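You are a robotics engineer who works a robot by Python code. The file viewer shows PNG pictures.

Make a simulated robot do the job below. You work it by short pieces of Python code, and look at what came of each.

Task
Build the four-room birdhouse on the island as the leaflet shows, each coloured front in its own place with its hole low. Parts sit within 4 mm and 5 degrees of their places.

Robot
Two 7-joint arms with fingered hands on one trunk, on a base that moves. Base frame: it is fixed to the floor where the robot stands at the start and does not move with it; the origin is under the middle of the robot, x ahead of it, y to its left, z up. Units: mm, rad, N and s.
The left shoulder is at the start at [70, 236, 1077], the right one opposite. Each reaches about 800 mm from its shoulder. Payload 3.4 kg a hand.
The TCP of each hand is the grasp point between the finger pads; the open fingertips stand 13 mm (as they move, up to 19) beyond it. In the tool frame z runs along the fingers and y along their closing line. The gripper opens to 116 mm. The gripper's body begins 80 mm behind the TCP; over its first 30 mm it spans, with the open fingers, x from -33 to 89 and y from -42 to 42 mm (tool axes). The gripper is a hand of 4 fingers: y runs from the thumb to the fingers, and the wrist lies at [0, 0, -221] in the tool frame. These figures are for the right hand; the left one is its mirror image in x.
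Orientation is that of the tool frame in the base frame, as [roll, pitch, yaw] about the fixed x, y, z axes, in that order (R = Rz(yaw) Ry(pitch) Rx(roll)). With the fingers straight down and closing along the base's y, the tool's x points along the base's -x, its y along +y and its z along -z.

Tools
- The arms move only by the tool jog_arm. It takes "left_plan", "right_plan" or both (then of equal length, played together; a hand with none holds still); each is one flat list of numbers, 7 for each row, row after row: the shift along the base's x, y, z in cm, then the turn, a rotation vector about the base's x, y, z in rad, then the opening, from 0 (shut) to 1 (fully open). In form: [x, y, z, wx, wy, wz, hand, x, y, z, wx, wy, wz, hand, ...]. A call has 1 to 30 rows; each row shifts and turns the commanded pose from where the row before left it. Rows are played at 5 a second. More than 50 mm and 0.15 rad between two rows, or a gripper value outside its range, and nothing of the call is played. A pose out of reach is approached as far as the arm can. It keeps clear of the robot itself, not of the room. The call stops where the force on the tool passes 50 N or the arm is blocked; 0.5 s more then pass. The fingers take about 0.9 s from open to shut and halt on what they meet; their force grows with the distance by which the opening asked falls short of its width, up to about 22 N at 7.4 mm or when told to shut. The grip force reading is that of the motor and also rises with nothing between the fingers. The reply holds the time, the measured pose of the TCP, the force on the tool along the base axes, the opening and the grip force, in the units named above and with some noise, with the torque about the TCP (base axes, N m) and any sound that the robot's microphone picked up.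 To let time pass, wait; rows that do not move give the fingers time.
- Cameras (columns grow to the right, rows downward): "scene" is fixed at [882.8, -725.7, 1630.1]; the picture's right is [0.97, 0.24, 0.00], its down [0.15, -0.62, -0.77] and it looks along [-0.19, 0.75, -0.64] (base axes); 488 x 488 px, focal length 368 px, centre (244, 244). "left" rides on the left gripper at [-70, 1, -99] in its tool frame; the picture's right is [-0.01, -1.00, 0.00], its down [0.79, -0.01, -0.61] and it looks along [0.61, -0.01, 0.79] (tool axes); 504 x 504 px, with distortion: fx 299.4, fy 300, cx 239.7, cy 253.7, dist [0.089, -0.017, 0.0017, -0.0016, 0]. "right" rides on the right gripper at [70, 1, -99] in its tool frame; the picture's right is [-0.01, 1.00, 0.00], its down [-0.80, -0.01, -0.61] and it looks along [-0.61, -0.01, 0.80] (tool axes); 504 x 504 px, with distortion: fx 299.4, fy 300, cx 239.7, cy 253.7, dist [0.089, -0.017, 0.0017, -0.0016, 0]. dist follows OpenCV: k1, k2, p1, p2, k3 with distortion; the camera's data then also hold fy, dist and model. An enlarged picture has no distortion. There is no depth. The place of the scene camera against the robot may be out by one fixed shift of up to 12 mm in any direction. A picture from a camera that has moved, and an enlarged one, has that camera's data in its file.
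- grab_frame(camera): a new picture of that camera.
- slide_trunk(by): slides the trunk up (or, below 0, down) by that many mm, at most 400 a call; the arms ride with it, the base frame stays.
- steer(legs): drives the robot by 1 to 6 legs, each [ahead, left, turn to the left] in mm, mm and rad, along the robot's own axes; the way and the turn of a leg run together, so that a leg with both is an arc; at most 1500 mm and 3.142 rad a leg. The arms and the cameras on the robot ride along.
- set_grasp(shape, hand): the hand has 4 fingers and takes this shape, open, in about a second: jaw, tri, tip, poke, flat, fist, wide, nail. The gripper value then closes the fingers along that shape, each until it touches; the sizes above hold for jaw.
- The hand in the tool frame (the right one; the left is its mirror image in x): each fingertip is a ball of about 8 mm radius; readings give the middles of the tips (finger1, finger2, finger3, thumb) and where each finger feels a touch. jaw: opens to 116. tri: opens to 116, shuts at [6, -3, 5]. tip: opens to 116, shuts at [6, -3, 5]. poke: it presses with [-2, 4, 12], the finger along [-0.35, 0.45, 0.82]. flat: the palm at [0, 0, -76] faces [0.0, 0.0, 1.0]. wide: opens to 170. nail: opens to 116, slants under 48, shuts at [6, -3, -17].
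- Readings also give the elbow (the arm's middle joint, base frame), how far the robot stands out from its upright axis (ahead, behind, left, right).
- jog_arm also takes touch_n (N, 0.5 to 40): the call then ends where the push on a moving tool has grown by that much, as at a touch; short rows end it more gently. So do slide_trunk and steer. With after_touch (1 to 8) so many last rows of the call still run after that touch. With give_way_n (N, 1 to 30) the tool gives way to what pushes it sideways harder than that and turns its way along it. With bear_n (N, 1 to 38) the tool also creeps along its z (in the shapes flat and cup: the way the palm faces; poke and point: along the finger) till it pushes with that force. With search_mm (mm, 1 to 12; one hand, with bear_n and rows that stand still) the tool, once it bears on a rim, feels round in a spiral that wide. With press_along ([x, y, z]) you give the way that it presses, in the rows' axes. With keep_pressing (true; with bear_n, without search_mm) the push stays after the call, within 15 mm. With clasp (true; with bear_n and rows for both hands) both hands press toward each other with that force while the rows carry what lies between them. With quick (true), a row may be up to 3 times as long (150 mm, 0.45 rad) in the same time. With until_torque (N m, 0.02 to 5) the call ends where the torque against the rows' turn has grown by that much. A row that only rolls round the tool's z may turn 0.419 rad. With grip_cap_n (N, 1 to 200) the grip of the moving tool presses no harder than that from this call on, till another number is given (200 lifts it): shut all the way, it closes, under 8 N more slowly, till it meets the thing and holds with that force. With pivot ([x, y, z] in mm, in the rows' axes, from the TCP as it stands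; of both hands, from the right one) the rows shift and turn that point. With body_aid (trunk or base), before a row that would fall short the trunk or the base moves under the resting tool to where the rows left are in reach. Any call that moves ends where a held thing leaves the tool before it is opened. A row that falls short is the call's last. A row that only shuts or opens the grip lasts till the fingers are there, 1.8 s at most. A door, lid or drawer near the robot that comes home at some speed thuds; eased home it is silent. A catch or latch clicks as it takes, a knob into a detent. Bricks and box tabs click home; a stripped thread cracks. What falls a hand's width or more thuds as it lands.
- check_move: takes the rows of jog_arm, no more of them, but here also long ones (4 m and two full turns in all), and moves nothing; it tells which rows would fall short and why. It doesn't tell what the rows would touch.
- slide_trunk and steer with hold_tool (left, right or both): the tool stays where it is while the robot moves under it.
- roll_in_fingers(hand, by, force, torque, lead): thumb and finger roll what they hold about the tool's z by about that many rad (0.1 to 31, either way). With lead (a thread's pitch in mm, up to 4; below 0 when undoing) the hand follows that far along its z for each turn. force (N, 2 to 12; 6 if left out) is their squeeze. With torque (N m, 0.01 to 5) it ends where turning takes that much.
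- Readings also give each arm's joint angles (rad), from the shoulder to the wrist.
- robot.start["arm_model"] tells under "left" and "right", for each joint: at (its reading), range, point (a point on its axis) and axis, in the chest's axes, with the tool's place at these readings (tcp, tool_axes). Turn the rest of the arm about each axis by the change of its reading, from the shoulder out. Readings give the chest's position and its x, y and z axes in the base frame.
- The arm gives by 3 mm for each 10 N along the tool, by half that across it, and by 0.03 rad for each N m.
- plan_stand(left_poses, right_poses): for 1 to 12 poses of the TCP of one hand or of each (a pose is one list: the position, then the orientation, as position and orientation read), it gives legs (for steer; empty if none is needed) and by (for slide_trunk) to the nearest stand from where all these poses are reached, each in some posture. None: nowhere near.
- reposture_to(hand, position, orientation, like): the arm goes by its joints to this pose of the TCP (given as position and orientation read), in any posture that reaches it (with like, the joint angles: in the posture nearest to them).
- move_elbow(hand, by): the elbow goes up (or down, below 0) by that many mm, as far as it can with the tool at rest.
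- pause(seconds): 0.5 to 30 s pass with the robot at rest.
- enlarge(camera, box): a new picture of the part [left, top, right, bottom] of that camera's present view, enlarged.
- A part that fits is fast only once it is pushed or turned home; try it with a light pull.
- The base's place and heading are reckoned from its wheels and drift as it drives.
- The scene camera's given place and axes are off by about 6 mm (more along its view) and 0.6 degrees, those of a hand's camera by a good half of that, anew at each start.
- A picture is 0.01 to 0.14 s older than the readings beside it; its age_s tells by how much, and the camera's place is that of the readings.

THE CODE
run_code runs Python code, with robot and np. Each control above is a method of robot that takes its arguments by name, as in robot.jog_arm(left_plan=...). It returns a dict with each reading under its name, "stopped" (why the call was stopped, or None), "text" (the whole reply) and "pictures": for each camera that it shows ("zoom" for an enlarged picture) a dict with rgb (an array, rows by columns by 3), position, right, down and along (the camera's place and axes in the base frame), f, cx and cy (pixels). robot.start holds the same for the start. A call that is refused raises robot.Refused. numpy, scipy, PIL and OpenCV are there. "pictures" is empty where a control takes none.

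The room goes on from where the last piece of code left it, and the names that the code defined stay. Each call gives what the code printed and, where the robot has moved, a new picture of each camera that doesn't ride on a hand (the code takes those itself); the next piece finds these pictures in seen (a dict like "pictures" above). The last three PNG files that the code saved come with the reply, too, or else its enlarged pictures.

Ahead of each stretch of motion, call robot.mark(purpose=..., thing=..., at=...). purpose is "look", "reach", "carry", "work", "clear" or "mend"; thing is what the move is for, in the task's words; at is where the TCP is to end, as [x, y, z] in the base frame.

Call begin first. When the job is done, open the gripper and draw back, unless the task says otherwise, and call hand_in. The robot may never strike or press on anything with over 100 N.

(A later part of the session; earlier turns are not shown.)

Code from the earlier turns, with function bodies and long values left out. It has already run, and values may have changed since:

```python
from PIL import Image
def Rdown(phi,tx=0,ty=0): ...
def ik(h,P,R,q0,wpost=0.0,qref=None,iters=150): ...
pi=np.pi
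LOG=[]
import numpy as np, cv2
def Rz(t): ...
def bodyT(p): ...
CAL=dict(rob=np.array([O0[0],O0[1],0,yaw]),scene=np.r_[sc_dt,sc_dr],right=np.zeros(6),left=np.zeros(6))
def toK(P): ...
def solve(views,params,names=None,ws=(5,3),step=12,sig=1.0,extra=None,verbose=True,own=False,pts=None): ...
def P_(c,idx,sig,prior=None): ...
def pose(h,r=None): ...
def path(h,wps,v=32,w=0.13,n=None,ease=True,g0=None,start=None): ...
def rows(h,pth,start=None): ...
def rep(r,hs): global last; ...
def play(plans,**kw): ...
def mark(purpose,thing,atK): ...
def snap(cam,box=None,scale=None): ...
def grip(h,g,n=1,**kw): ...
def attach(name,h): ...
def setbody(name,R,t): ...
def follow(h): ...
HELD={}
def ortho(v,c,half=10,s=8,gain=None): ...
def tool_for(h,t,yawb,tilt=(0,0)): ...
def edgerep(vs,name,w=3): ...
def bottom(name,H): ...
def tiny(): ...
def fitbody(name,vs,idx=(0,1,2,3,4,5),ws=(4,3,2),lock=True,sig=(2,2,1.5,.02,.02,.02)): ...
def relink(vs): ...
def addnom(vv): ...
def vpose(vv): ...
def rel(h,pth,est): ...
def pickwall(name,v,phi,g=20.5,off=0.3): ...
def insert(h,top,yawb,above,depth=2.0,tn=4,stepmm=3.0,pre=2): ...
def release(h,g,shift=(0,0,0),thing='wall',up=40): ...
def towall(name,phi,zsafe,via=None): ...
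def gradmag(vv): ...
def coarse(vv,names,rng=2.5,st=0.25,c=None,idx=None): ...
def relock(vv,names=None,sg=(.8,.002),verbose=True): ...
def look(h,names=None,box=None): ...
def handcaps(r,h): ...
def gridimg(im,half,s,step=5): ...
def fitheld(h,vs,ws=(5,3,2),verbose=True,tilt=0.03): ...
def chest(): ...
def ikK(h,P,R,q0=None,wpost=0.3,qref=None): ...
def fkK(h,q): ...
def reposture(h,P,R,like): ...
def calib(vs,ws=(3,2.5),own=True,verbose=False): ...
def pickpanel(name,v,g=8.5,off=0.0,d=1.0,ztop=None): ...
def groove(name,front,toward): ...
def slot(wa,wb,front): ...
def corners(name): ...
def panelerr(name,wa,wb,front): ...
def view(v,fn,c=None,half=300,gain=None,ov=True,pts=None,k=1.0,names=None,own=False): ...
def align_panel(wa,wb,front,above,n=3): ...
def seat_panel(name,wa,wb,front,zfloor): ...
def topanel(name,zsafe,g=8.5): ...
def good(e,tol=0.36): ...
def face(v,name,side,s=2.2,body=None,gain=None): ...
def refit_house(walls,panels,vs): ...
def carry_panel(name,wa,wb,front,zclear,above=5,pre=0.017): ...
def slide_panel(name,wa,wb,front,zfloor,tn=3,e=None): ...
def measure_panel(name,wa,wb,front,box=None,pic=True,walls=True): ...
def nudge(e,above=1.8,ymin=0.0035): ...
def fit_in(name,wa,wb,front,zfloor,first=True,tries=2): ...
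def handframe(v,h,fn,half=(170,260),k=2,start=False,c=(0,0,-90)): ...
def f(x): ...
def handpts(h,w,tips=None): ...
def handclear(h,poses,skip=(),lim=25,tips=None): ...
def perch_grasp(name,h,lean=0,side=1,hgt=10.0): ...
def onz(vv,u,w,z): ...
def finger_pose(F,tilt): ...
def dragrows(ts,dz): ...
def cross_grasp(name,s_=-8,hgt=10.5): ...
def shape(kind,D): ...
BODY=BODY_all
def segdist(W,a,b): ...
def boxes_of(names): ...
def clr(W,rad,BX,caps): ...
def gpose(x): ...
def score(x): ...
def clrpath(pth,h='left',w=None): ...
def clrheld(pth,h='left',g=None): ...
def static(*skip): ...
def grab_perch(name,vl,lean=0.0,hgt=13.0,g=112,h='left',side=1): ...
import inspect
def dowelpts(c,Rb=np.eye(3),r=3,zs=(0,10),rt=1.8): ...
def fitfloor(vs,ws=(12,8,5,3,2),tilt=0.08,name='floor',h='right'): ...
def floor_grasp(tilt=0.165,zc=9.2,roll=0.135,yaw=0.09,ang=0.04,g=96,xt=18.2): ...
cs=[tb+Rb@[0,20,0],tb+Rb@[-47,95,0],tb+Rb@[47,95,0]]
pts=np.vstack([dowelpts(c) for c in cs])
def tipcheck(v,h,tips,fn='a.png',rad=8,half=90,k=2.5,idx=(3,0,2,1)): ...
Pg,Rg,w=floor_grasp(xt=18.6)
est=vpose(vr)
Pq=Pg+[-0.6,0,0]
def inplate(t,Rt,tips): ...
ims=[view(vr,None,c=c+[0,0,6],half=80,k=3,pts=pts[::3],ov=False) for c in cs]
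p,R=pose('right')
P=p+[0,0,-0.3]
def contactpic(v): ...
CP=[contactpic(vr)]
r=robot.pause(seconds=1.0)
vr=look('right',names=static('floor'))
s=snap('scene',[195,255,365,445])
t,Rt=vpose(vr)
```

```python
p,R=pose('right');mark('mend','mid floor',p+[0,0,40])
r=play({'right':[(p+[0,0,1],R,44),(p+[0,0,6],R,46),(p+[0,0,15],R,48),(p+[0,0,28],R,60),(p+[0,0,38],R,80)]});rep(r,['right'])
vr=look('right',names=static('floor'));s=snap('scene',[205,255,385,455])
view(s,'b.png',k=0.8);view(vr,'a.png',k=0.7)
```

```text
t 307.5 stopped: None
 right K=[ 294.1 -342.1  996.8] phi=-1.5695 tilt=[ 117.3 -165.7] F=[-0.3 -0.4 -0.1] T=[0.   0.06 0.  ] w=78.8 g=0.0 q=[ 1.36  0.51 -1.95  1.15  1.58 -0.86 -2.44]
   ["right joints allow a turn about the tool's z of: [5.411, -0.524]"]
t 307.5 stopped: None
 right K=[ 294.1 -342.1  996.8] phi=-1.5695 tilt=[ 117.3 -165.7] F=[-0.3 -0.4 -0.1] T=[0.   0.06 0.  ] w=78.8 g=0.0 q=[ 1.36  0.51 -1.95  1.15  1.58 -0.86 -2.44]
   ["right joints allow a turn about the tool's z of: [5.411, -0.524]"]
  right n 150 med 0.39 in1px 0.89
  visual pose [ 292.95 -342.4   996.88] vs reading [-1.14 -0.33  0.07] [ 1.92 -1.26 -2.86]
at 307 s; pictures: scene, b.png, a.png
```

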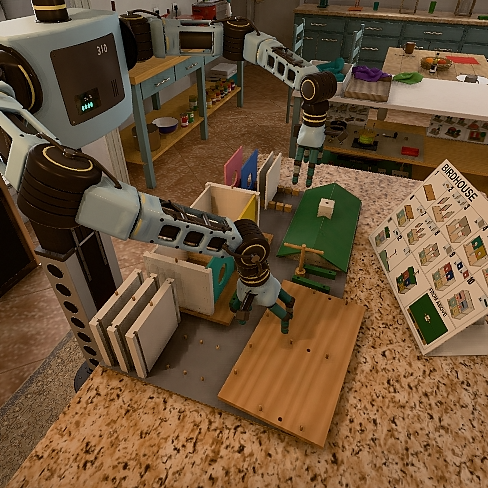

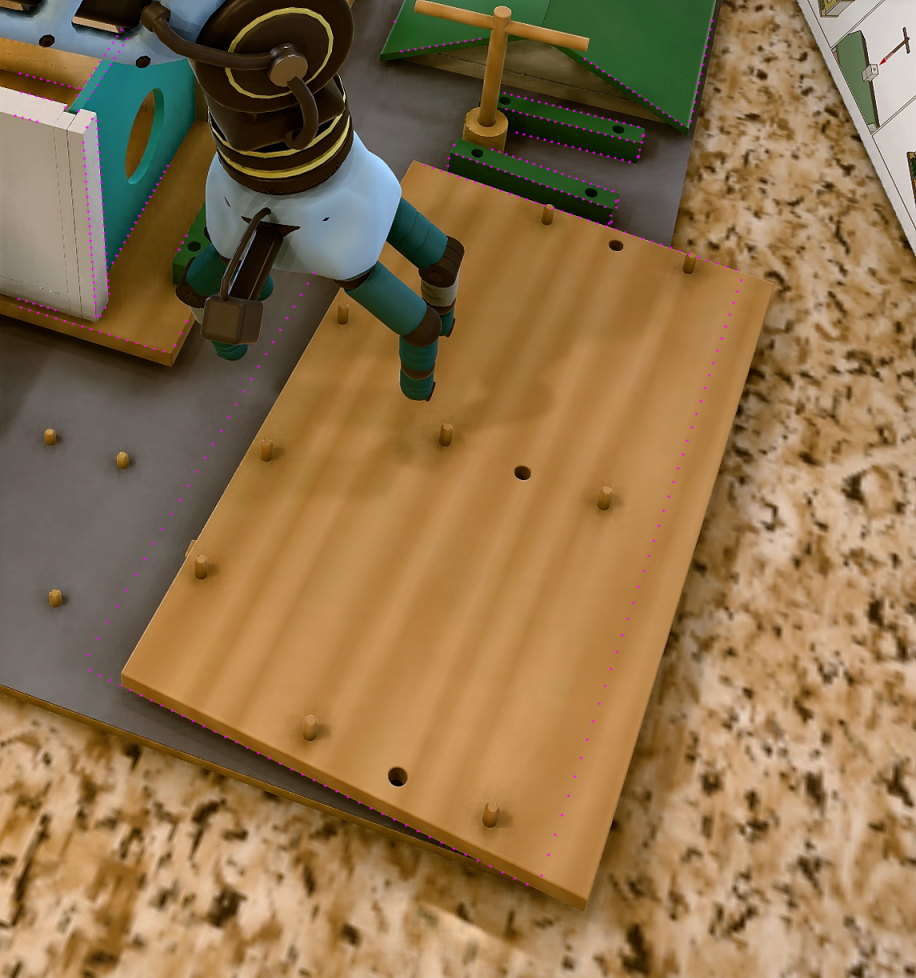

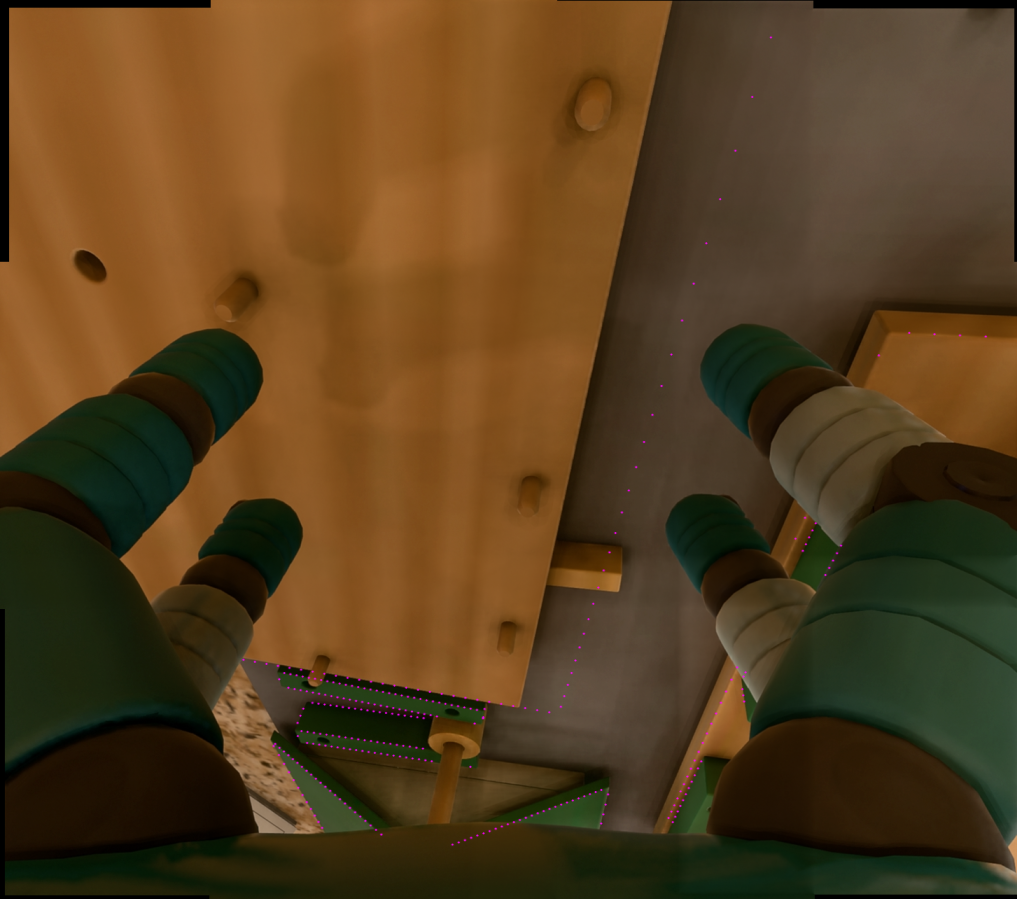

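```python
cs4=[onz(s,u/0.8,w/0.8,951.8) for u,w in [(122,674),(587,893),(774,282),(414,161)]];print(np.round(cs4,1))
c=np.mean(cs4,0);d=(np.array(cs4[3])-cs4[0])+(np.array(cs4[2])-cs4[1])
BODY['floor']['p'][:]=[c[0],c[1],951.8,0,0,np.arctan2(d[1],d[0])]
fitbody('floor',[vr,s],lock=False,ws=(8,5,3,2),idx=(0,1,2,3,4,5))
print('bar1',[onz(vr,u/0.7,w/0.7,939.6).round(1) for u,w in [(622,572),(619,590),(552,566),(548,586)]])
print('bar2',[onz(s,u/0.8,w/0.8,939.6).round(1) for u,w in [(191,540),(184,555)]])
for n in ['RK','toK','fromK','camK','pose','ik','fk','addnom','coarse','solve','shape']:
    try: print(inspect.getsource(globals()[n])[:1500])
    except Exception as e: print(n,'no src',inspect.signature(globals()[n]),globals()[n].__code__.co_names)
print(type(LOG),len(LOG),str(LOG[-1])[:300]);print(last['robot x, y, heading'],CAL)
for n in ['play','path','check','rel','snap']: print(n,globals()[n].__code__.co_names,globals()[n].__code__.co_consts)
tiny()
```

```text
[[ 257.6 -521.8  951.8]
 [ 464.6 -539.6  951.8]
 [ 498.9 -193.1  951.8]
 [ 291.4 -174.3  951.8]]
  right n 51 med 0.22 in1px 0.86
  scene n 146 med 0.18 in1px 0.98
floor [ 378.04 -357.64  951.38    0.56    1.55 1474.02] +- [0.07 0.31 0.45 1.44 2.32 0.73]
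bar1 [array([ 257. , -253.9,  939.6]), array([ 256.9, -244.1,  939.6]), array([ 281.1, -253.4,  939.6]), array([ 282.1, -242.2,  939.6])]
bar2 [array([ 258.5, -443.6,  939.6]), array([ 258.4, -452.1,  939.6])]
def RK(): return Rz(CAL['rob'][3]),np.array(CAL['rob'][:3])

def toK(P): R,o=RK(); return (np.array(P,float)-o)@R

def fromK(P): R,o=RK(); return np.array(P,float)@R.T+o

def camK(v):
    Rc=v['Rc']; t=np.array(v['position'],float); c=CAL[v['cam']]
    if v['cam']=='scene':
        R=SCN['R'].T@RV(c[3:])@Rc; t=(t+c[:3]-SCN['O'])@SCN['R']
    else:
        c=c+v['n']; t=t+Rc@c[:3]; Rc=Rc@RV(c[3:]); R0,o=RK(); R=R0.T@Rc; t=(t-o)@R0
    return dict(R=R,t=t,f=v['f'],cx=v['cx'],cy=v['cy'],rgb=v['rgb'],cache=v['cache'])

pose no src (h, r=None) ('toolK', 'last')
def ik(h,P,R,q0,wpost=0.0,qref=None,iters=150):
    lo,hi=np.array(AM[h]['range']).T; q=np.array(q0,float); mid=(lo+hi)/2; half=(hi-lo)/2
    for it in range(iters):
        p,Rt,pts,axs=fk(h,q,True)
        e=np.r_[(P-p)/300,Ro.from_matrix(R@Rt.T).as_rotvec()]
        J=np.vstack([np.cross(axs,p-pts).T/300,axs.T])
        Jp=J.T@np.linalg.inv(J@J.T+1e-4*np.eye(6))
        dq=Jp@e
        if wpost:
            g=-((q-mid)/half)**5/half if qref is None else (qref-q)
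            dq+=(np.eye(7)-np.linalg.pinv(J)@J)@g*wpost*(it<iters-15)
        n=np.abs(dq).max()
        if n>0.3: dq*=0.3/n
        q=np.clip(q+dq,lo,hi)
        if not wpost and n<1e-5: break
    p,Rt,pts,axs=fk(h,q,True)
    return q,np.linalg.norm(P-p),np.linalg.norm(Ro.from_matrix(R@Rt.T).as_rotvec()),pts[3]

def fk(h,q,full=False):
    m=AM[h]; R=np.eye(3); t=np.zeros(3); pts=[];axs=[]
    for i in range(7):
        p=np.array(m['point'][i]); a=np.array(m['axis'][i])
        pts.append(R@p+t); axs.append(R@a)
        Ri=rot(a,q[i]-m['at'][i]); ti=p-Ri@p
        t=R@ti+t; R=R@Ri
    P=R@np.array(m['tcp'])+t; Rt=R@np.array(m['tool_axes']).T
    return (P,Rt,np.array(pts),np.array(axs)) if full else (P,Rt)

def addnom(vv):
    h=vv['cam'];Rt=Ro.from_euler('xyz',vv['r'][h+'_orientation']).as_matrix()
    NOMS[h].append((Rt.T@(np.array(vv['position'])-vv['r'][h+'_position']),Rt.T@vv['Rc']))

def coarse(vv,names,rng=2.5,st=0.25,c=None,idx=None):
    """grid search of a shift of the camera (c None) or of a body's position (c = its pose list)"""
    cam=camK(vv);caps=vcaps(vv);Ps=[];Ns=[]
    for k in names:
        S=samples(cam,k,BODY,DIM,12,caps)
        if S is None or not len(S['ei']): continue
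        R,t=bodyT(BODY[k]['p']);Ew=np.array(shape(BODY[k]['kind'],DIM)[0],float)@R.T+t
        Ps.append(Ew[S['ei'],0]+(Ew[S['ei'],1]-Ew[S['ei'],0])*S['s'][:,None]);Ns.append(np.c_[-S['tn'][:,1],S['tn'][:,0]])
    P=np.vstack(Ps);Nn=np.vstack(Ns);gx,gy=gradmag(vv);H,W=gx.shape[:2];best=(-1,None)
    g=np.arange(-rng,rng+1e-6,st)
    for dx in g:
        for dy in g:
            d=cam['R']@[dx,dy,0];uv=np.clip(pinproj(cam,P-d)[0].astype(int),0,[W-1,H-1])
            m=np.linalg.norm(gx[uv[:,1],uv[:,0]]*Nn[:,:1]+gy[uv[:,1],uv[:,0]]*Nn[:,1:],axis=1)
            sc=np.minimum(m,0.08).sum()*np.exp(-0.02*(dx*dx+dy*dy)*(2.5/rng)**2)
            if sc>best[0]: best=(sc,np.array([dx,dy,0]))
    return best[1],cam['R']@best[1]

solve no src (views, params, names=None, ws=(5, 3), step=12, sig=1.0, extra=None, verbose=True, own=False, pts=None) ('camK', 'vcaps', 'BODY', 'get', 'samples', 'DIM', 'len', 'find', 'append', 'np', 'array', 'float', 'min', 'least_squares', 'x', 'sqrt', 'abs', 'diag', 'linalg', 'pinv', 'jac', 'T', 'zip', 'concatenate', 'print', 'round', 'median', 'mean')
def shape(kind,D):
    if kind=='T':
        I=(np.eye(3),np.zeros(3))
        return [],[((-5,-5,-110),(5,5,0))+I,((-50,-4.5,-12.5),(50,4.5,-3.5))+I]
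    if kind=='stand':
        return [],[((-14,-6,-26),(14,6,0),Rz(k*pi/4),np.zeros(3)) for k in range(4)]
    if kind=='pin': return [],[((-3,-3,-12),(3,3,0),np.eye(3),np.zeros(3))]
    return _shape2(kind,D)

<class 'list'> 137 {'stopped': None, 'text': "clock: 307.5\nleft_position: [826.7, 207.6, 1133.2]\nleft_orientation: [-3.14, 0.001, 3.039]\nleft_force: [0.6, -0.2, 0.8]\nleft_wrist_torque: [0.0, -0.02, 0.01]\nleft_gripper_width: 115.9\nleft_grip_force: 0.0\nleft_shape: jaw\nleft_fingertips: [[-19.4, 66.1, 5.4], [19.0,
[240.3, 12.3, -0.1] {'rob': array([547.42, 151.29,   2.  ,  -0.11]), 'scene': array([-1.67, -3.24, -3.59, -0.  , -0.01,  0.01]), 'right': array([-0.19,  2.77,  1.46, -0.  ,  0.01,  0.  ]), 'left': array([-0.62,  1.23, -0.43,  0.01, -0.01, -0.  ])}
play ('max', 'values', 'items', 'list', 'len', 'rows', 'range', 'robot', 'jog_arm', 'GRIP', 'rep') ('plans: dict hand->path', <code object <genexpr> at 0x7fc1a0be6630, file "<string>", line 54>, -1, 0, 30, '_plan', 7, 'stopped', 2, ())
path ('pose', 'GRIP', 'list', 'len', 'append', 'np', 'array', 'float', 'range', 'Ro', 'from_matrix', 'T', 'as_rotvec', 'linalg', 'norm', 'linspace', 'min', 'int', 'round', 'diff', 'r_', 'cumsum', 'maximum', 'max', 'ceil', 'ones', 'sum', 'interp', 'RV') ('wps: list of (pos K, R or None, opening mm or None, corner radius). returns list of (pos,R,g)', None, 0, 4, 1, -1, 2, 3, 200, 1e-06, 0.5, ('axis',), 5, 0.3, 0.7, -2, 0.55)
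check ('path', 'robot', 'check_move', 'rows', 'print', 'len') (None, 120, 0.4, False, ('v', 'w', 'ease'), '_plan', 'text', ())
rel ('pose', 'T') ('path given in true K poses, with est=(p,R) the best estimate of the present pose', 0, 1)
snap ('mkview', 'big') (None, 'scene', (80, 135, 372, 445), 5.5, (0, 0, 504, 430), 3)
at 307 s; pictures: none.png
```

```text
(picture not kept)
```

```python
BODY['floor']['p'][:]=[378.04,-357.64,951.7,0,0,1.474]
def simpull(p0,rb,D,rho=125,n=100):
    c=np.array(p0[:2],float);th=p0[5]
    for i in range(n):
        r=(Rz(th)@[*rb,0])[:2];k=np.array([-r[1],r[0]])
        F=np.linalg.solve(np.eye(2)+np.outer(k,k)/rho**2,np.array(D)/n);c+=F;th+=k@F/rho**2
    return c.round(1),round(th-pi/2,3),round(np.arctan2(F[1],F[0]),2)
for D in [(-46,-38),(-46,-42),(-46,-34),(-47,-28)]:
    print(D,[simpull(BODY['floor']['p'],(-47,95),D,rho) for rho in (110,130)])
for D in [(-58,-10),(-58,-20),(-58,0)]:
    print(D,[simpull(BODY['floor']['p'],(47,95),D,rho) for rho in (110,130)])
tiny()
```

```text
(-46, -38) [(array([ 328.9, -388.1]), np.float64(-0.02), np.float64(-2.57)), (array([ 329.4, -389.3]), np.float64(-0.032), np.float64(-2.55))]
(-46, -42) [(array([ 328.2, -390.7]), np.float64(-0.005), np.float64(-2.54)), (array([ 328.8, -392.1]), np.float64(-0.019), np.float64(-2.52))]
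(-46, -34) [(array([ 329.5, -385.6]), np.float64(-0.035), np.float64(-2.61)), (array([ 329.9, -386.5]), np.float64(-0.044), np.float64(-2.59))]
(-47, -28) [(array([ 329.5, -381.9]), np.float64(-0.058), np.float64(-2.67)), (array([ 329.8, -382.4]), np.float64(-0.064), np.float64(-2.66))]
(-58, -10) [(array([ 327.8, -352.5]), np.float64(0.064), np.float64(3.06)), (array([ 326.8, -355. ]), np.float64(0.039), np.float64(3.1))]
(-58, -20) [(array([ 329.3, -358.9]), np.float64(0.1), np.float64(-3.1)), (array([ 328.1, -362. ]), np.float64(0.069), np.float64(-3.05))]
(-58, 0) [(array([ 326.3, -346. ]), np.float64(0.028), np.float64(2.94)), (array([ 325.4, -347.9]), np.float64(0.008), np.float64(2.97))]
at 307 s; pictures: none.png
```

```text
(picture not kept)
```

```python
Rb,tb=bodyT(BODY['floor']['p']);dw=tb+Rb@[-47,95,0]
Rn=Rdown(-2.53);dirn=Rn[:,0]
Pn=dw-dirn*(25.8+6)+[0,0,22];print(dw,Pn)
est=vpose(vr)
pth=path('right',[(Pn+[0,0,17],Rn,0,6),(Pn+[0,0,3],Rn,0)],v=12,w=0.13,start=est)
N=len(pth);pth=[(a,b,max(0,80*(1-(i+1)/(N-3)))) for i,(a,b,_) in enumerate(pth)]+[pth[-1]]
print(N,handclear('right',pth))
mark('reach','mid floor',Pn)
r=play({'right':rel('right',pth,est)});rep(r,['right']);print(r['right_fingertips'],r.get('right_touch'))
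vr=look('right');t,Rt=vpose(vr);print('dowel in tool',Rt.T@(dw+[0,0,12]-t))
view(vr,'a.png',k=0.7,pts=dowelpts(dw)[::3])
```

```text
[ 278.94 -395.24  951.7 ] [ 304.98 -376.98  973.7 ]
11 {'floor': 12.0}
t 311.1 stopped: None
 right K=[ 306.1 -376.6  976.5] phi=-2.5295 tilt=[-2.5  0.7] F=[-0.3 -1.   0.2] T=[0.01 0.   0.01] w=0.0 g=22.1 q=[ 1.25  0.25 -1.88  0.58  1.72 -1.1  -1.83]
   ["right joints allow a turn about the tool's z of: [4.887, -1.047]"]
t 311.1 stopped: None
 right K=[ 306.1 -376.6  976.5] phi=-2.5295 tilt=[-2.5  0.7] F=[-0.3 -1.   0.2] T=[0.01 0.   0.01] w=0.0 g=22.1 q=[ 1.25  0.25 -1.88  0.58  1.72 -1.1  -1.83]
   ["right joints allow a turn about the tool's z of: [4.887, -1.047]"]
[[19.8, 6.1, 3.4], [-19.2, 4.8, 3.6], [-19.2, -4.4, 4.0], [18.4, -3.9, 4.3]] None
  right n 15 med 0.22 in1px 1.0
  visual pose [ 306.51 -376.27  976.47] vs reading [ 0.38  0.32 -0.04] [-0.06 -2.33  0.48]
dowel in tool [33.46  0.36 12.77]
at 311 s; pictures: scene, a.png
```

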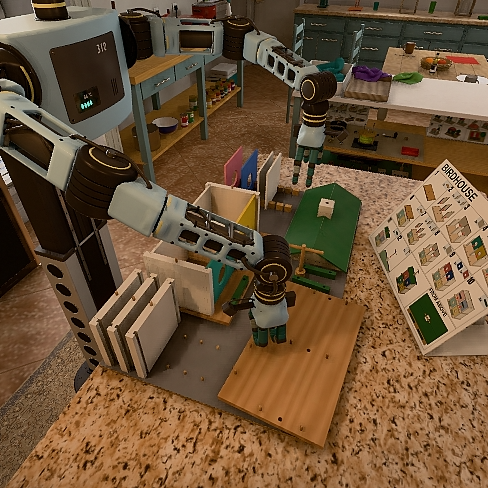

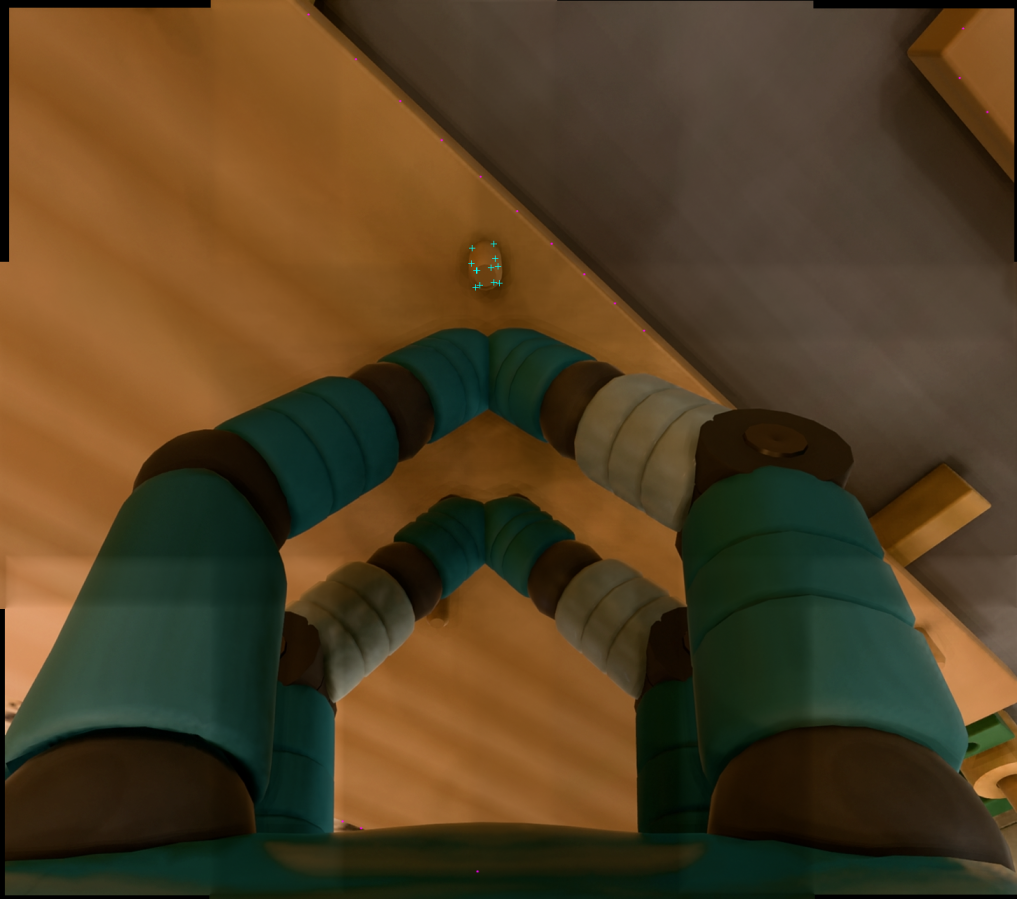

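```python
est=vpose(vr);P0=est[0].copy();P1=P0+dirn*3;P1[2]=967.8
r=play({'right':rel('right',[(P0+[0,0,-3.5],Rn,0),(P1+[0,0,2.5],Rn,0),(P1+[0,0,1],Rn,0),(P1,Rn,0),(P1,Rn,0)],est)},touch_n=2);rep(r,['right']);print(r.get('right_touch'))
if not r['stopped']:
    p,R=pose('right');D=np.array([-47,-43,0])+dirn*3
    mark('work','mid floor',p+D)
    pth=path('right',[(p+D,R,0)],n=12)
    r=play({'right':pth},touch_n=8);print(r.get('right_touch'))
    vr=look('right',names=static('floor'));s=snap('scene',[175,265,365,475])
    BODY['floor']['p'][:]=[327.5,-392,951.7,0,0,pi/2-0.012]
    view(s,'b.png',k=0.8);view(vr,'a.png',k=0.7)
```

```text
t 312.3 stopped: None
 right K=[ 304.7 -377.6  968. ] phi=-2.5295 tilt=[-2.5  0.7] F=[ 0.  -0.1  0.3] T=[-0.01  0.01 -0.01] w=0.0 g=22.3 q=[ 1.23  0.24 -1.87  0.56  1.72 -1.09 -1.84]
   ["right joints allow a turn about the tool's z of: [4.887, -1.047]"]
t 312.3 stopped: None
 right K=[ 304.7 -377.6  968. ] phi=-2.5295 tilt=[-2.5  0.7] F=[ 0.  -0.1  0.3] T=[-0.01  0.01 -0.01] w=0.0 g=22.3 q=[ 1.23  0.24 -1.87  0.56  1.72 -1.09 -1.84]
   ["right joints allow a turn about the tool's z of: [4.887, -1.047]"]
None
t 315.7 stopped: None
 right K=[ 253.2 -422.6  968.6] phi=-2.5275 tilt=[-1.9 -0.1] F=[ 1.9  1.4 -0.8] T=[ 0.03 -0.02  0.  ] w=0.0 g=22.1 q=[ 1.32  0.58 -1.98  1.09  1.63 -0.99 -1.64]
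   ["right joints allow a turn about the tool's z of: [4.712, -1.222]"]
None
  right n 10 med 0.17 in1px 1.0
  visual pose [ 254.45 -422.12  968.87] vs reading [1.24 0.45 0.27] [ 1.28  0.12 -0.7 ]
at 316 s; pictures: scene, b.png, a.png
```

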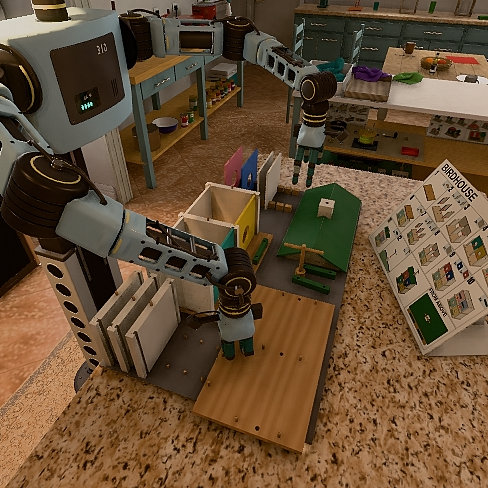

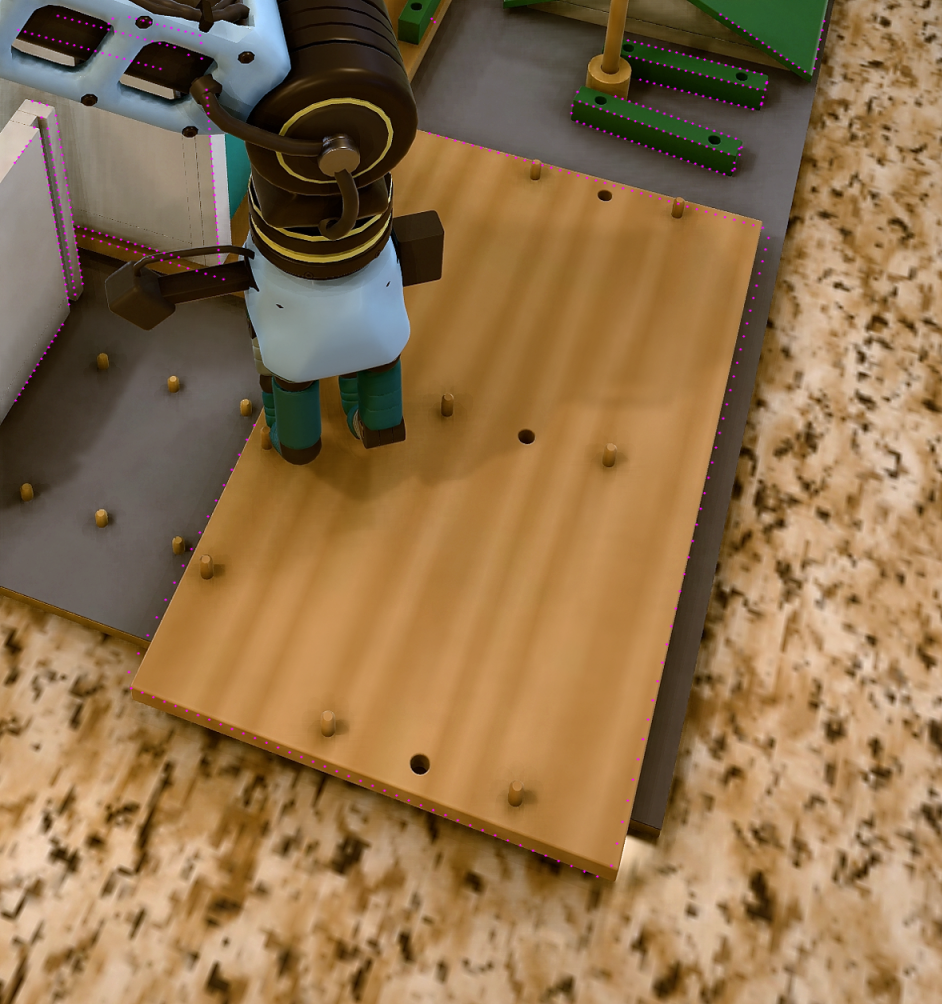

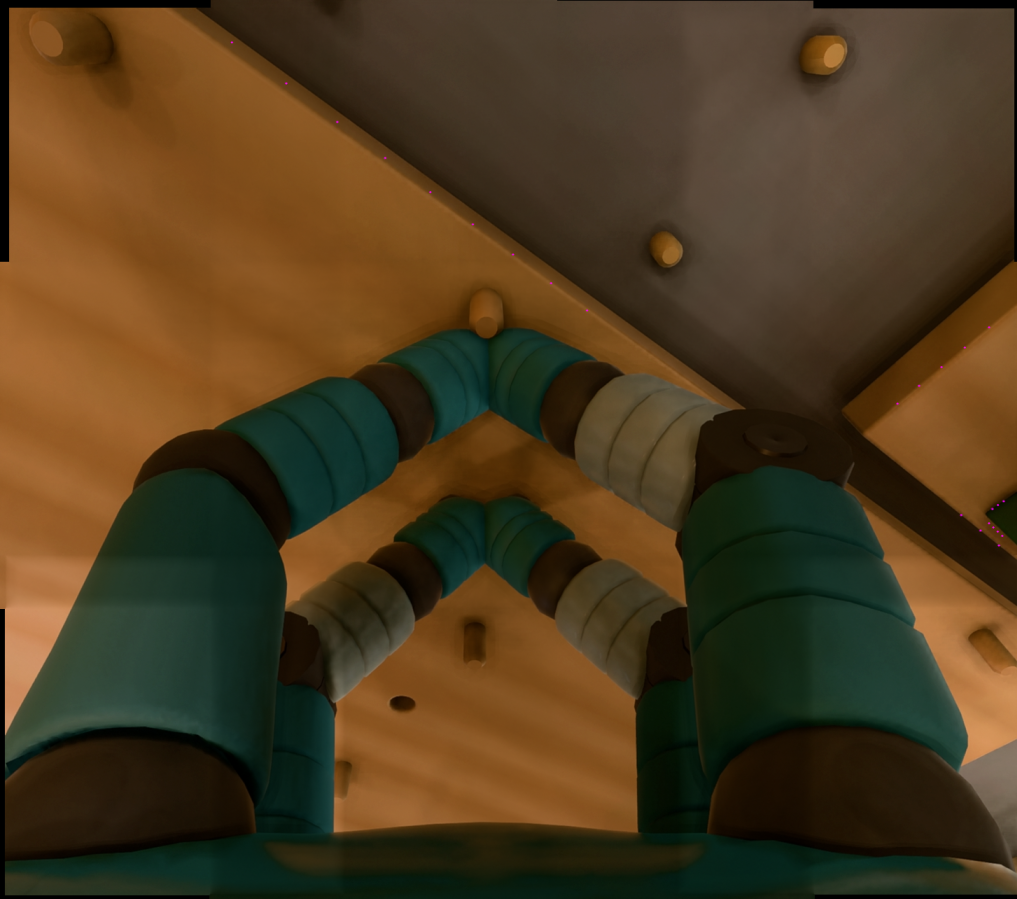

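```python
fitbody('floor',[vr,s],lock=False,ws=(10,6,3,2),idx=(0,1,2,5))
def hook(pl,h,n,half,g,ho=-14.0,hi=12.5,out=0.0,off=0.0,thumb=False,tau=None):
    """tool pose hooking the plate edge whose outward normal in the plate frame is n; pl=(R,t) of the plate top centre"""
    Rb,tb=pl;n=np.array([n[0],n[1],0.]);ez=np.array([0,0,1.]);w=g+16
    tau=np.arcsin((hi-ho)/w) if tau is None else tau
    yo=n*np.cos(tau)-ez*np.sin(tau); z=-(ez*np.cos(tau)+n*np.sin(tau)); y=-yo if thumb else yo
    R=np.c_[np.cross(y,z),y,z]
    d=max(-12-ho,0);ball=n*(half+np.sqrt(64-d*d)+out)+ez*ho+np.cross(ez,n)*off
    return tb+Rb@(ball-yo*w/2-5*z),Rb@R
def ikS(h,P,R,db,zs,q0,da=0):
    Rc,tc=chest();tc=tc+[da,db,zs-tc[2]]
    q,ep,er,el=ik(h,Rc.T@(np.array(P)-tc),Rc.T@R,q0,0.3,None);return q.round(2),round(ep,1),round(er,3),(Rc@el+tc).round(0),(P-221*R[:,2]).round(0)
print(chest())
pl0=bodyT(BODY['floor']['p'])
def station(th): R=Rz(pi/2-th);return R,np.array([85.3,-174.8,1097.9])-R@[0,-20,0]
plF=(Rz(-pi/2),np.array([105.2,-174.8,1097.9]))
for db in (-170,-200):
    print('shift',db)
    for nm,pl,zs,nl,nr,half,g in [('pick',pl0,1250,(1,0),(-1,0),175,90),('st65',station(1.13),1425,(1,0),(-1,0),175,90),('st65 b',station(1.13),1425,(0,1),(0,-1),105,64),('final',plF,1425,(0,1),(0,-1),105,64)]:
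        print(' ',nm,'L',*ikS('left',*hook(pl,'left',nl,half,g),db,zs,[1.5,.7,-1.75,1.3,1.6,-1.3,2.0]))
        print(' ',nm,'R',*ikS('right',*hook(pl,'right',nr,half,g,thumb=True),db,zs,[1.4,.6,-1.9,1.2,1.6,-1.1,-0.5]))
s3=snap('scene',[0,260,180,488],scale=4);view(s3,'a.png',k=1,ov=False)
```

```text
right n 9 med 0.16 in1px 1.0
  scene n 133 med 0.08 in1px 0.98
floor [ 326.55 -389.29  951.34    0.      0.   1581.5 ] +- [0.08 0.17 0.29 0.8 ]
(array([[ 1.  , -0.01,  0.  ],
       [ 0.01,  1.  ,  0.  ],
       [-0.  , -0.  ,  1.  ]]), array([-285.27, -170.07, 1426.3 ]))
shift -170
  pick L [ 1.35  0.2  -1.38  0.74  1.54 -1.38  2.08] 0.0 0.0 [  48.  -75. 1195.] [ 325. -201. 1169.]
  pick R [ 1.34  0.46 -1.38  0.86  1.59 -1.41 -1.21] 0.0 0.0 [  39. -669. 1196.] [ 329. -577. 1169.]
  st65 L [ 1.36  0.78 -1.6   1.39  1.67 -1.5   1.02] 0.0 0.0 [ -12.   71. 1380.] [ 247.  -77. 1316.]
  st65 R [ 1.31 -0.14 -1.8   1.93  1.   -1.52  1.69] 0.0 0.0 [  41. -509. 1348.] [ -93. -237. 1316.]
  st65 b L [ 0.84  1.59 -1.3   2.37  1.36 -0.93  2.78] 0.0 0.0 [-200.  170. 1416.] [  13.  -21. 1310.]
  st65 b R [ 1.24  0.13 -1.54  1.46  1.46 -1.26 -0.71] 0.0 0.0 [  45. -581. 1335.] [ 141. -292. 1310.]
  final L [ 1.43  0.53 -1.72  1.31  1.74 -1.57  0.75] 0.0 0.0 [  26.   12. 1385.] [ 255. -175. 1310.]
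  final R [ 1.25 -0.28 -1.73  1.56  0.94 -1.62  1.89] 0.0 0.0 [  24. -470. 1339.] [ -45. -175. 1310.]
shift -200
  pick L [ 1.35  0.28 -1.38  0.8   1.55 -1.39  2.05] 0.0 0.0 [  45.  -82. 1195.] [ 325. -201. 1169.]
  pick R [ 1.35  0.4  -1.38  0.85  1.58 -1.4  -1.16] 0.0 0.0 [  44. -683. 1196.] [ 329. -577. 1169.]
  st65 L [ 1.36  0.84 -1.59  1.38  1.67 -1.51  0.95] 0.0 0.0 [ -22.   52. 1381.] [ 247.  -77. 1316.]
  st65 R [ 1.24 -0.22 -1.76  1.8   0.98 -1.55  1.64] 0.0 0.0 [  29. -515. 1336.] [ -93. -237. 1316.]
  st65 b L [ 0.85  1.67 -1.32  2.33  1.46 -0.89  2.64] 0.0 0.0 [-217.  141. 1430.] [  13.  -21. 1310.]
  st65 b R [ 1.23  0.02 -1.54  1.34  1.45 -1.26 -0.72] 0.0 0.0 [  44. -580. 1335.] [ 141. -292. 1310.]
  final L [ 1.43  0.6  -1.72  1.33  1.73 -1.58  0.7 ] 0.0 0.0 [  17.    0. 1387.] [ 255. -175. 1310.]
  final R [ 1.17 -0.38 -1.69  1.41  0.88 -1.63  1.82] 0.0 0.0 [   7. -475. 1328.] [ -45. -175. 1310.]
at 316 s; pictures: a.png
```

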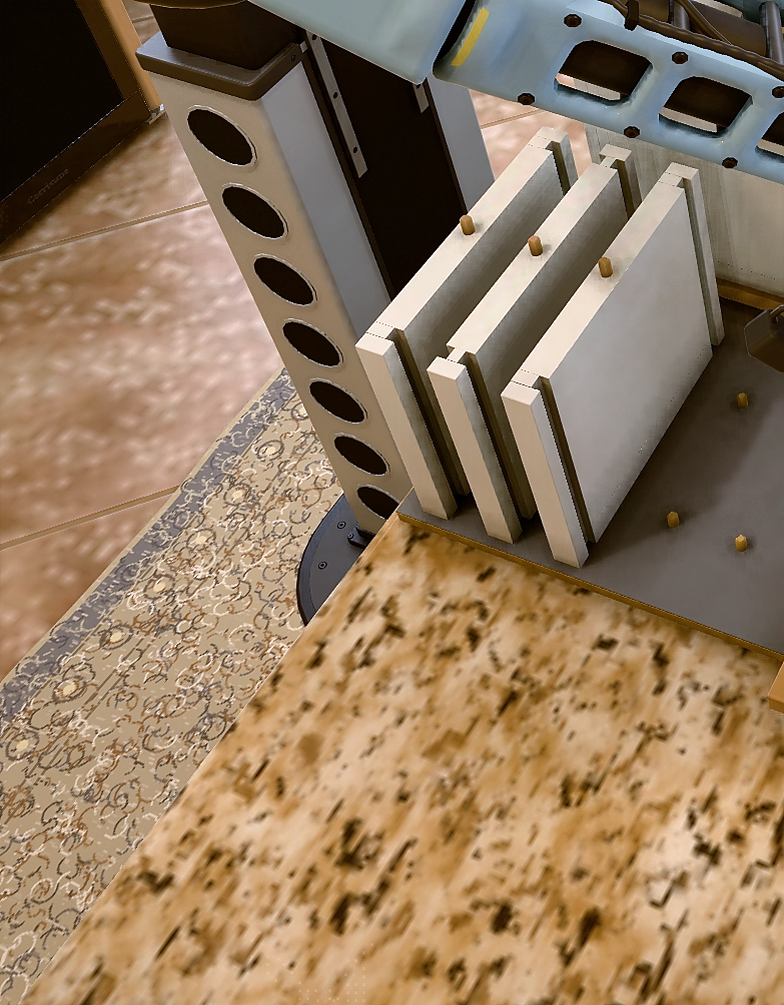

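```python
e1=onz(s3,396,513,920);e2=onz(s3,20,1000,920);print(e1,e2,np.arctan2(*(e1-e2)[[1,0]])-pi/2)
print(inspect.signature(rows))
def check2(pl,pr):
    c=robot.check_move(left_plan=rows('left',pl),right_plan=rows('right',pr));return c['text']
def hooks(pl,stage,g=None,**kw):
    if stage==1: g=g or 90;return hook(pl,'left',(1,0),175,g,**kw)+(g,),hook(pl,'right',(-1,0),175,g,thumb=True,**kw)+(g,)
    g=g or 64;return hook(pl,'left',(0,1),105,g,**kw)+(g,),hook(pl,'right',(0,-1),105,g,thumb=True,**kw)+(g,)
def emu(seq,db):
    L=[(l[0]-[0,db,0],l[1],l[2]) for l,_ in seq];Rr=[(q[0]-[0,db,0],q[1],q[2]) for _,q in seq];return check2(L,Rr)
def plpose(c,th): return Rz(pi/2-th),np.array(c,float)
for db in (-140,):
    seq=[hooks(plpose([300,-389,1130],0),1),hooks(plpose([240,-330,1130],0.15),1),hooks(plpose([170,-260,1130],0.45),1),hooks(plpose([120,-200,1130],0.8),1)]
    seq+=[hooks(station(th),1) for th in (1.05,1.15,1.25,1.4,1.57)]
    print(db,emu(seq,db))
    seq=[hooks(plpose([300,-389,1130],0),1)]+[hooks(station(th),2) for th in (1.57,1.4,1.25,1.1,1.4,1.8,2.2,2.6,2.9,pi)]
    print(db,emu(seq,db))
tiny()
```

```text
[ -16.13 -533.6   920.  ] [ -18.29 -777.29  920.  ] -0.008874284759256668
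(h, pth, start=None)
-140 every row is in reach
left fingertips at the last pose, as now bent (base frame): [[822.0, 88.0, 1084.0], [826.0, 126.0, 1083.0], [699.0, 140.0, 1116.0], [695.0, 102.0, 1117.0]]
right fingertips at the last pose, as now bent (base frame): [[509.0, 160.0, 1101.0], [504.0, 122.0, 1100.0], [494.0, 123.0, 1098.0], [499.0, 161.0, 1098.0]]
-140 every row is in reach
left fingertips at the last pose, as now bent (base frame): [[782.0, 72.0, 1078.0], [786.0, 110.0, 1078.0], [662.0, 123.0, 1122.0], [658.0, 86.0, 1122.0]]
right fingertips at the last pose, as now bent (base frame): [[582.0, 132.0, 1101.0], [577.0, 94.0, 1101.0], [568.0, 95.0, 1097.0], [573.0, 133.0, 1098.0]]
at 316 s; pictures: scene, none.png
```

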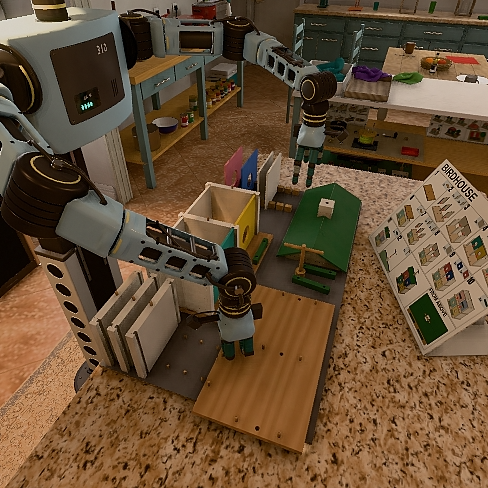

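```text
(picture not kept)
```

```python
BODY['floor']['p'][2]=951.7
pl0=bodyT(BODY['floor']['p'])
def pick1(out,dz=0,off=4):
    l=hook(pl0,'left',(1,0),175,90,out=out,off=off);q=hook(pl0,'right',(-1,0),175,90,thumb=True,out=out,off=-off)
    return (l[0]+[0,0,dz],l[1],90),(q[0]+[0,0,dz],q[1],90)
L0,R0_=pick1(9,126+30);print(L0[0],R0_[0],pick1(0)[0][0],pick1(0)[1][0])
p,R=pose('right')
pr=path('right',[(p-dirn*5+[0,0,6],R,0,3),(p-dirn*12+[0,0,40],R,10,15),(R0_[0]+[0,140,0],R0_[1],90)],v=24)
pl=path('left',[(L0[0]+[0,140,0],L0[1],90)],n=len(pr))
print(len(pr),handclear('right',pr),handclear('left',pl))
mark('reach','mid floor',pick1(0)[1][0])
r=play({'right':pr,'left':pl})
r=robot.steer(legs=[[-3,-140,0]]);last.update(r);rep(r,['left','right']);print(r['robot x, y, heading'],r['text'][:200]);print(chest()[1],toK(r['left_elbow']),toK(r['right_elbow']))
vl=snap('left');vr=snap('right')
view(vl,'a.png',k=0.7);view(vr,'b.png',k=0.7)
```

```text
[ 321.03 -247.66 1111.79] [ 324.07 -531.01 1111.79] [ 321.13 -256.66  955.79] [ 323.97 -522.01  955.79]
9 {'floor': 9.4} {}
t 319.0 stopped: None
 right K=[ 325.8 -392.  1110.9] phi=-3.1307 tilt=[256.7   4.7] F=[ 0.4 -0.1 -0.7] T=[-0.04 -0.03 -0.03] w=91.5 g=0.0 q=[ 1.47  0.52 -1.77  0.84  1.93 -1.26 -1.33]
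 left K=[ 320.3 -107.7 1113.8] phi=-3.1337 tilt=[-246.    -3.9] F=[ 0.1 -0.2  0. ] T=[-0.03 -0.    0.02] w=90.2 g=0.1 q=[ 1.41  0.17 -1.61  0.74  1.72 -1.27  2.1 ]
   ["left joints allow a turn about the tool's z of: [5.061, -0.873]", "right joints allow a turn about the tool's z of: [4.363, -1.571]"]
t 321.3 stopped: None
 left K=[ 318.7 -242.6 1112.4] phi=-3.1317 tilt=[-246.    -1.5] F=[-0.1 -0.2  1.5] T=[-0.04  0.01  0.01] w=90.2 g=0.1 q=[ 1.41  0.17 -1.61  0.74  1.72 -1.27  2.1 ]
 right K=[ 325.5 -526.2 1111. ] phi=-3.1277 tilt=[255.7   3.5] F=[ 0.6 -0.1  0.4] T=[-0.05  0.01  0.01] w=91.5 g=0.1 q=[ 1.47  0.52 -1.77  0.85  1.93 -1.26 -1.32]
[224.2, -123.1, -0.094] clock: 321.3
left_position: [838.5, -123.8, 1114.4]
left_orientation: [-2.893, -0.001, 3.045]
left_force: [-0.1, -0.2, 1.5]
left_wrist_torque: [-0.04, 0.01, 0.01]
left_gripper_width: 90.2
left_grip_fo
[-285.7 -309.1 1425.3] [  45.64  -49.92 1378.9 ] [  30.93 -650.08 1397.2 ]
at 321 s; pictures: scene, a.png, b.png
```

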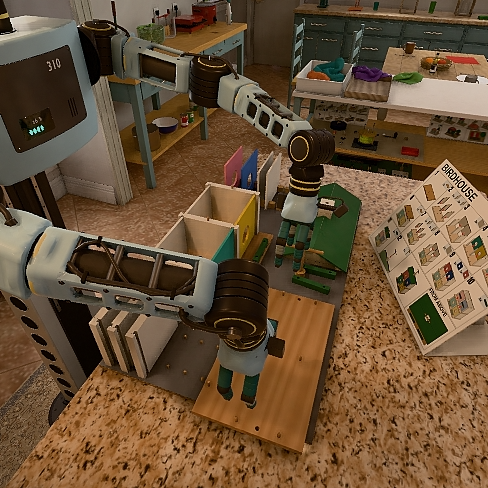

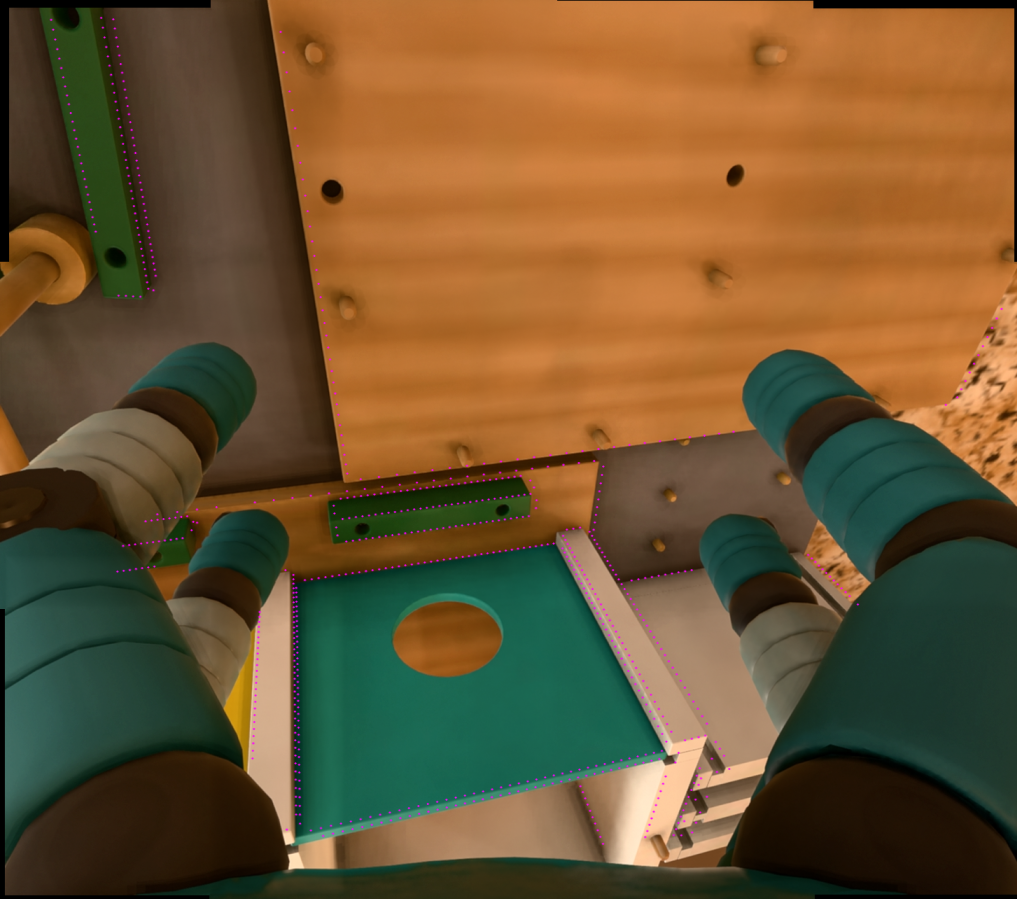

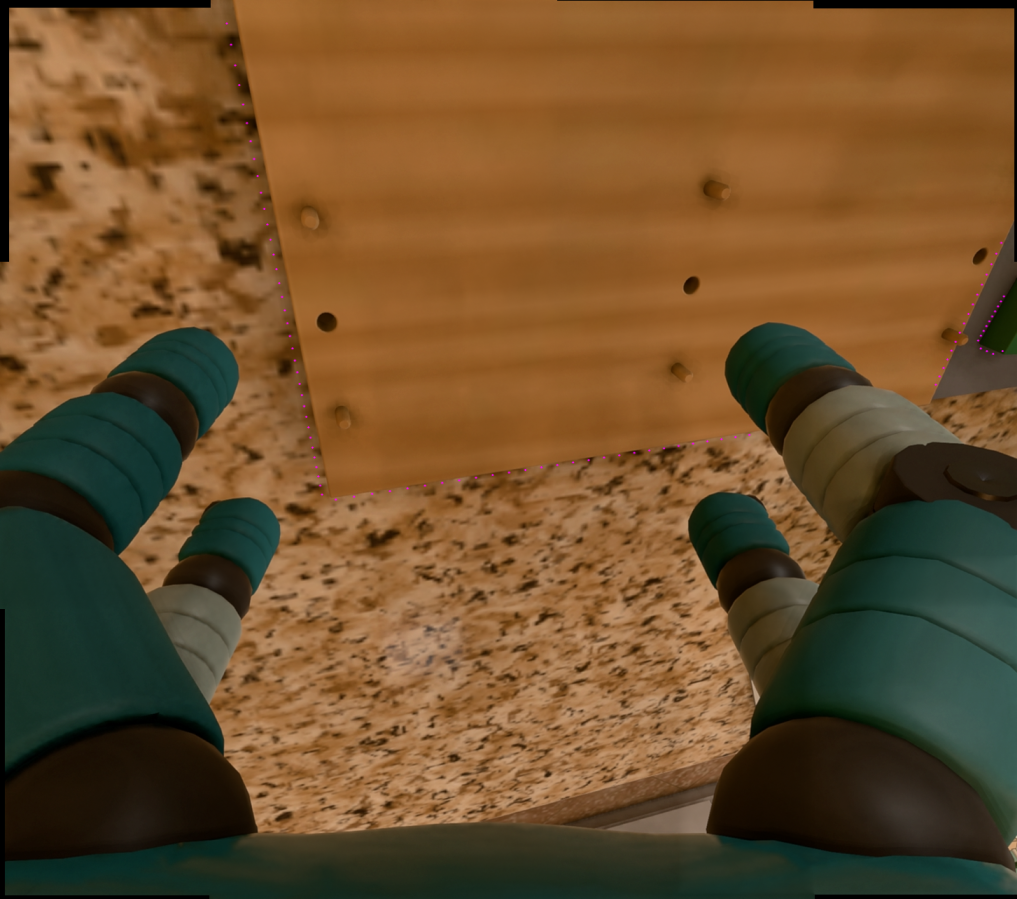

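```python
def recal(vs,names=None,rng=4.0):
    names=names or static(*[x[0] for x in HELD.values()]);c=CAL['rob'];old=c.copy();ds=[]
    for vv in vs: vv['n'][:]=0;ds.append(coarse(vv,names,rng=rng,st=0.5)[1])
    d=np.mean(ds,0);d[2]=0;c[:3]-=Rz(c[3])@d
    prm=[(c,0,c[0],4),(c,1,c[1],4),(c,3,c[3],0.008)]
    for vv in vs: prm+=P_(vv['n'],range(6),[.7,.7,.7,.002,.002,.002],0)
    solve(vs,prm,names=names,ws=(8,5,3),step=14)
    print('rob change',(c-old)*[1,1,1,1e3],[ (vv['n']*[1,1,1,1e3,1e3,1e3]).round(1) for vv in vs])
ROB0=CAL['rob'].copy();addnom(vl);addnom(vr)
recal([vl,vr])
print(pose('left')[0],pose('right')[0],L0[0],R0_[0])
tiny()
```

```text
left n 537 med 0.54 in1px 0.71
  right n 81 med 0.25 in1px 0.93
rob change [-1.14  2.58  0.    0.74] [array([-1. , -0.4,  0.3, -2.3,  1.6,  0.9]), array([-0.4,  0.4, -0.8, -0.2,  0.4,  0.2])]
[ 319.89 -245.28 1112.4 ] [ 326.55 -528.86 1111.  ] [ 321.03 -247.66 1111.79] [ 324.07 -531.01 1111.79]
at 321 s; pictures: none.png
```

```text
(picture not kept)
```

```python
r=robot.slide_trunk(by=-126);last.update(r);rep(r,['left','right']);print(chest()[1],toK(r['left_elbow']),toK(r['right_elbow']))
vl0,vr0=vl,vr
vl=look('left');vr=look('right')
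print(pick1(7,30)[0][0],pick1(7,30)[1][0])
view(vl,'a.png',k=0.6);view(vr,'b.png',k=0.6)
```

```text
t 323.5 stopped: None
 left K=[ 319.5 -245.4  986.5] phi=-3.1325 tilt=[-246.    -3.2] F=[ 0.3 -0.2  0. ] T=[ 0.02  0.   -0.01] w=90.2 g=0.1 q=[ 1.4   0.17 -1.6   0.74  1.71 -1.27  2.1 ]
 right K=[ 324.2 -529.7  985.9] phi=-3.1285 tilt=[257.6   3.4] F=[ 0.2 -0.5  0.3] T=[-0.03 -0.02  0.02] w=91.5 g=0.1 q=[ 1.47  0.52 -1.77  0.84  1.93 -1.26 -1.32]
[-286.97 -309.99 1302.8 ] [  46.79  -53.13 1254.8 ] [  34.34 -655.11 1271.1 ]
  left n 242 med 0.65 in1px 0.65
  visual pose [ 318.49 -245.98  987.89] vs reading [-1.01 -0.55  1.39] [-1.13 -3.23 -1.85]
  right n 50 med 0.5 in1px 0.96
  visual pose [ 324.68 -529.59  985.67] vs reading [ 0.45  0.12 -0.23] [-2.39  1.46 -1.8 ]
[ 321.05 -249.66  985.79] [ 324.04 -529.01  985.79]
at 323 s; pictures: scene, a.png, b.png
```

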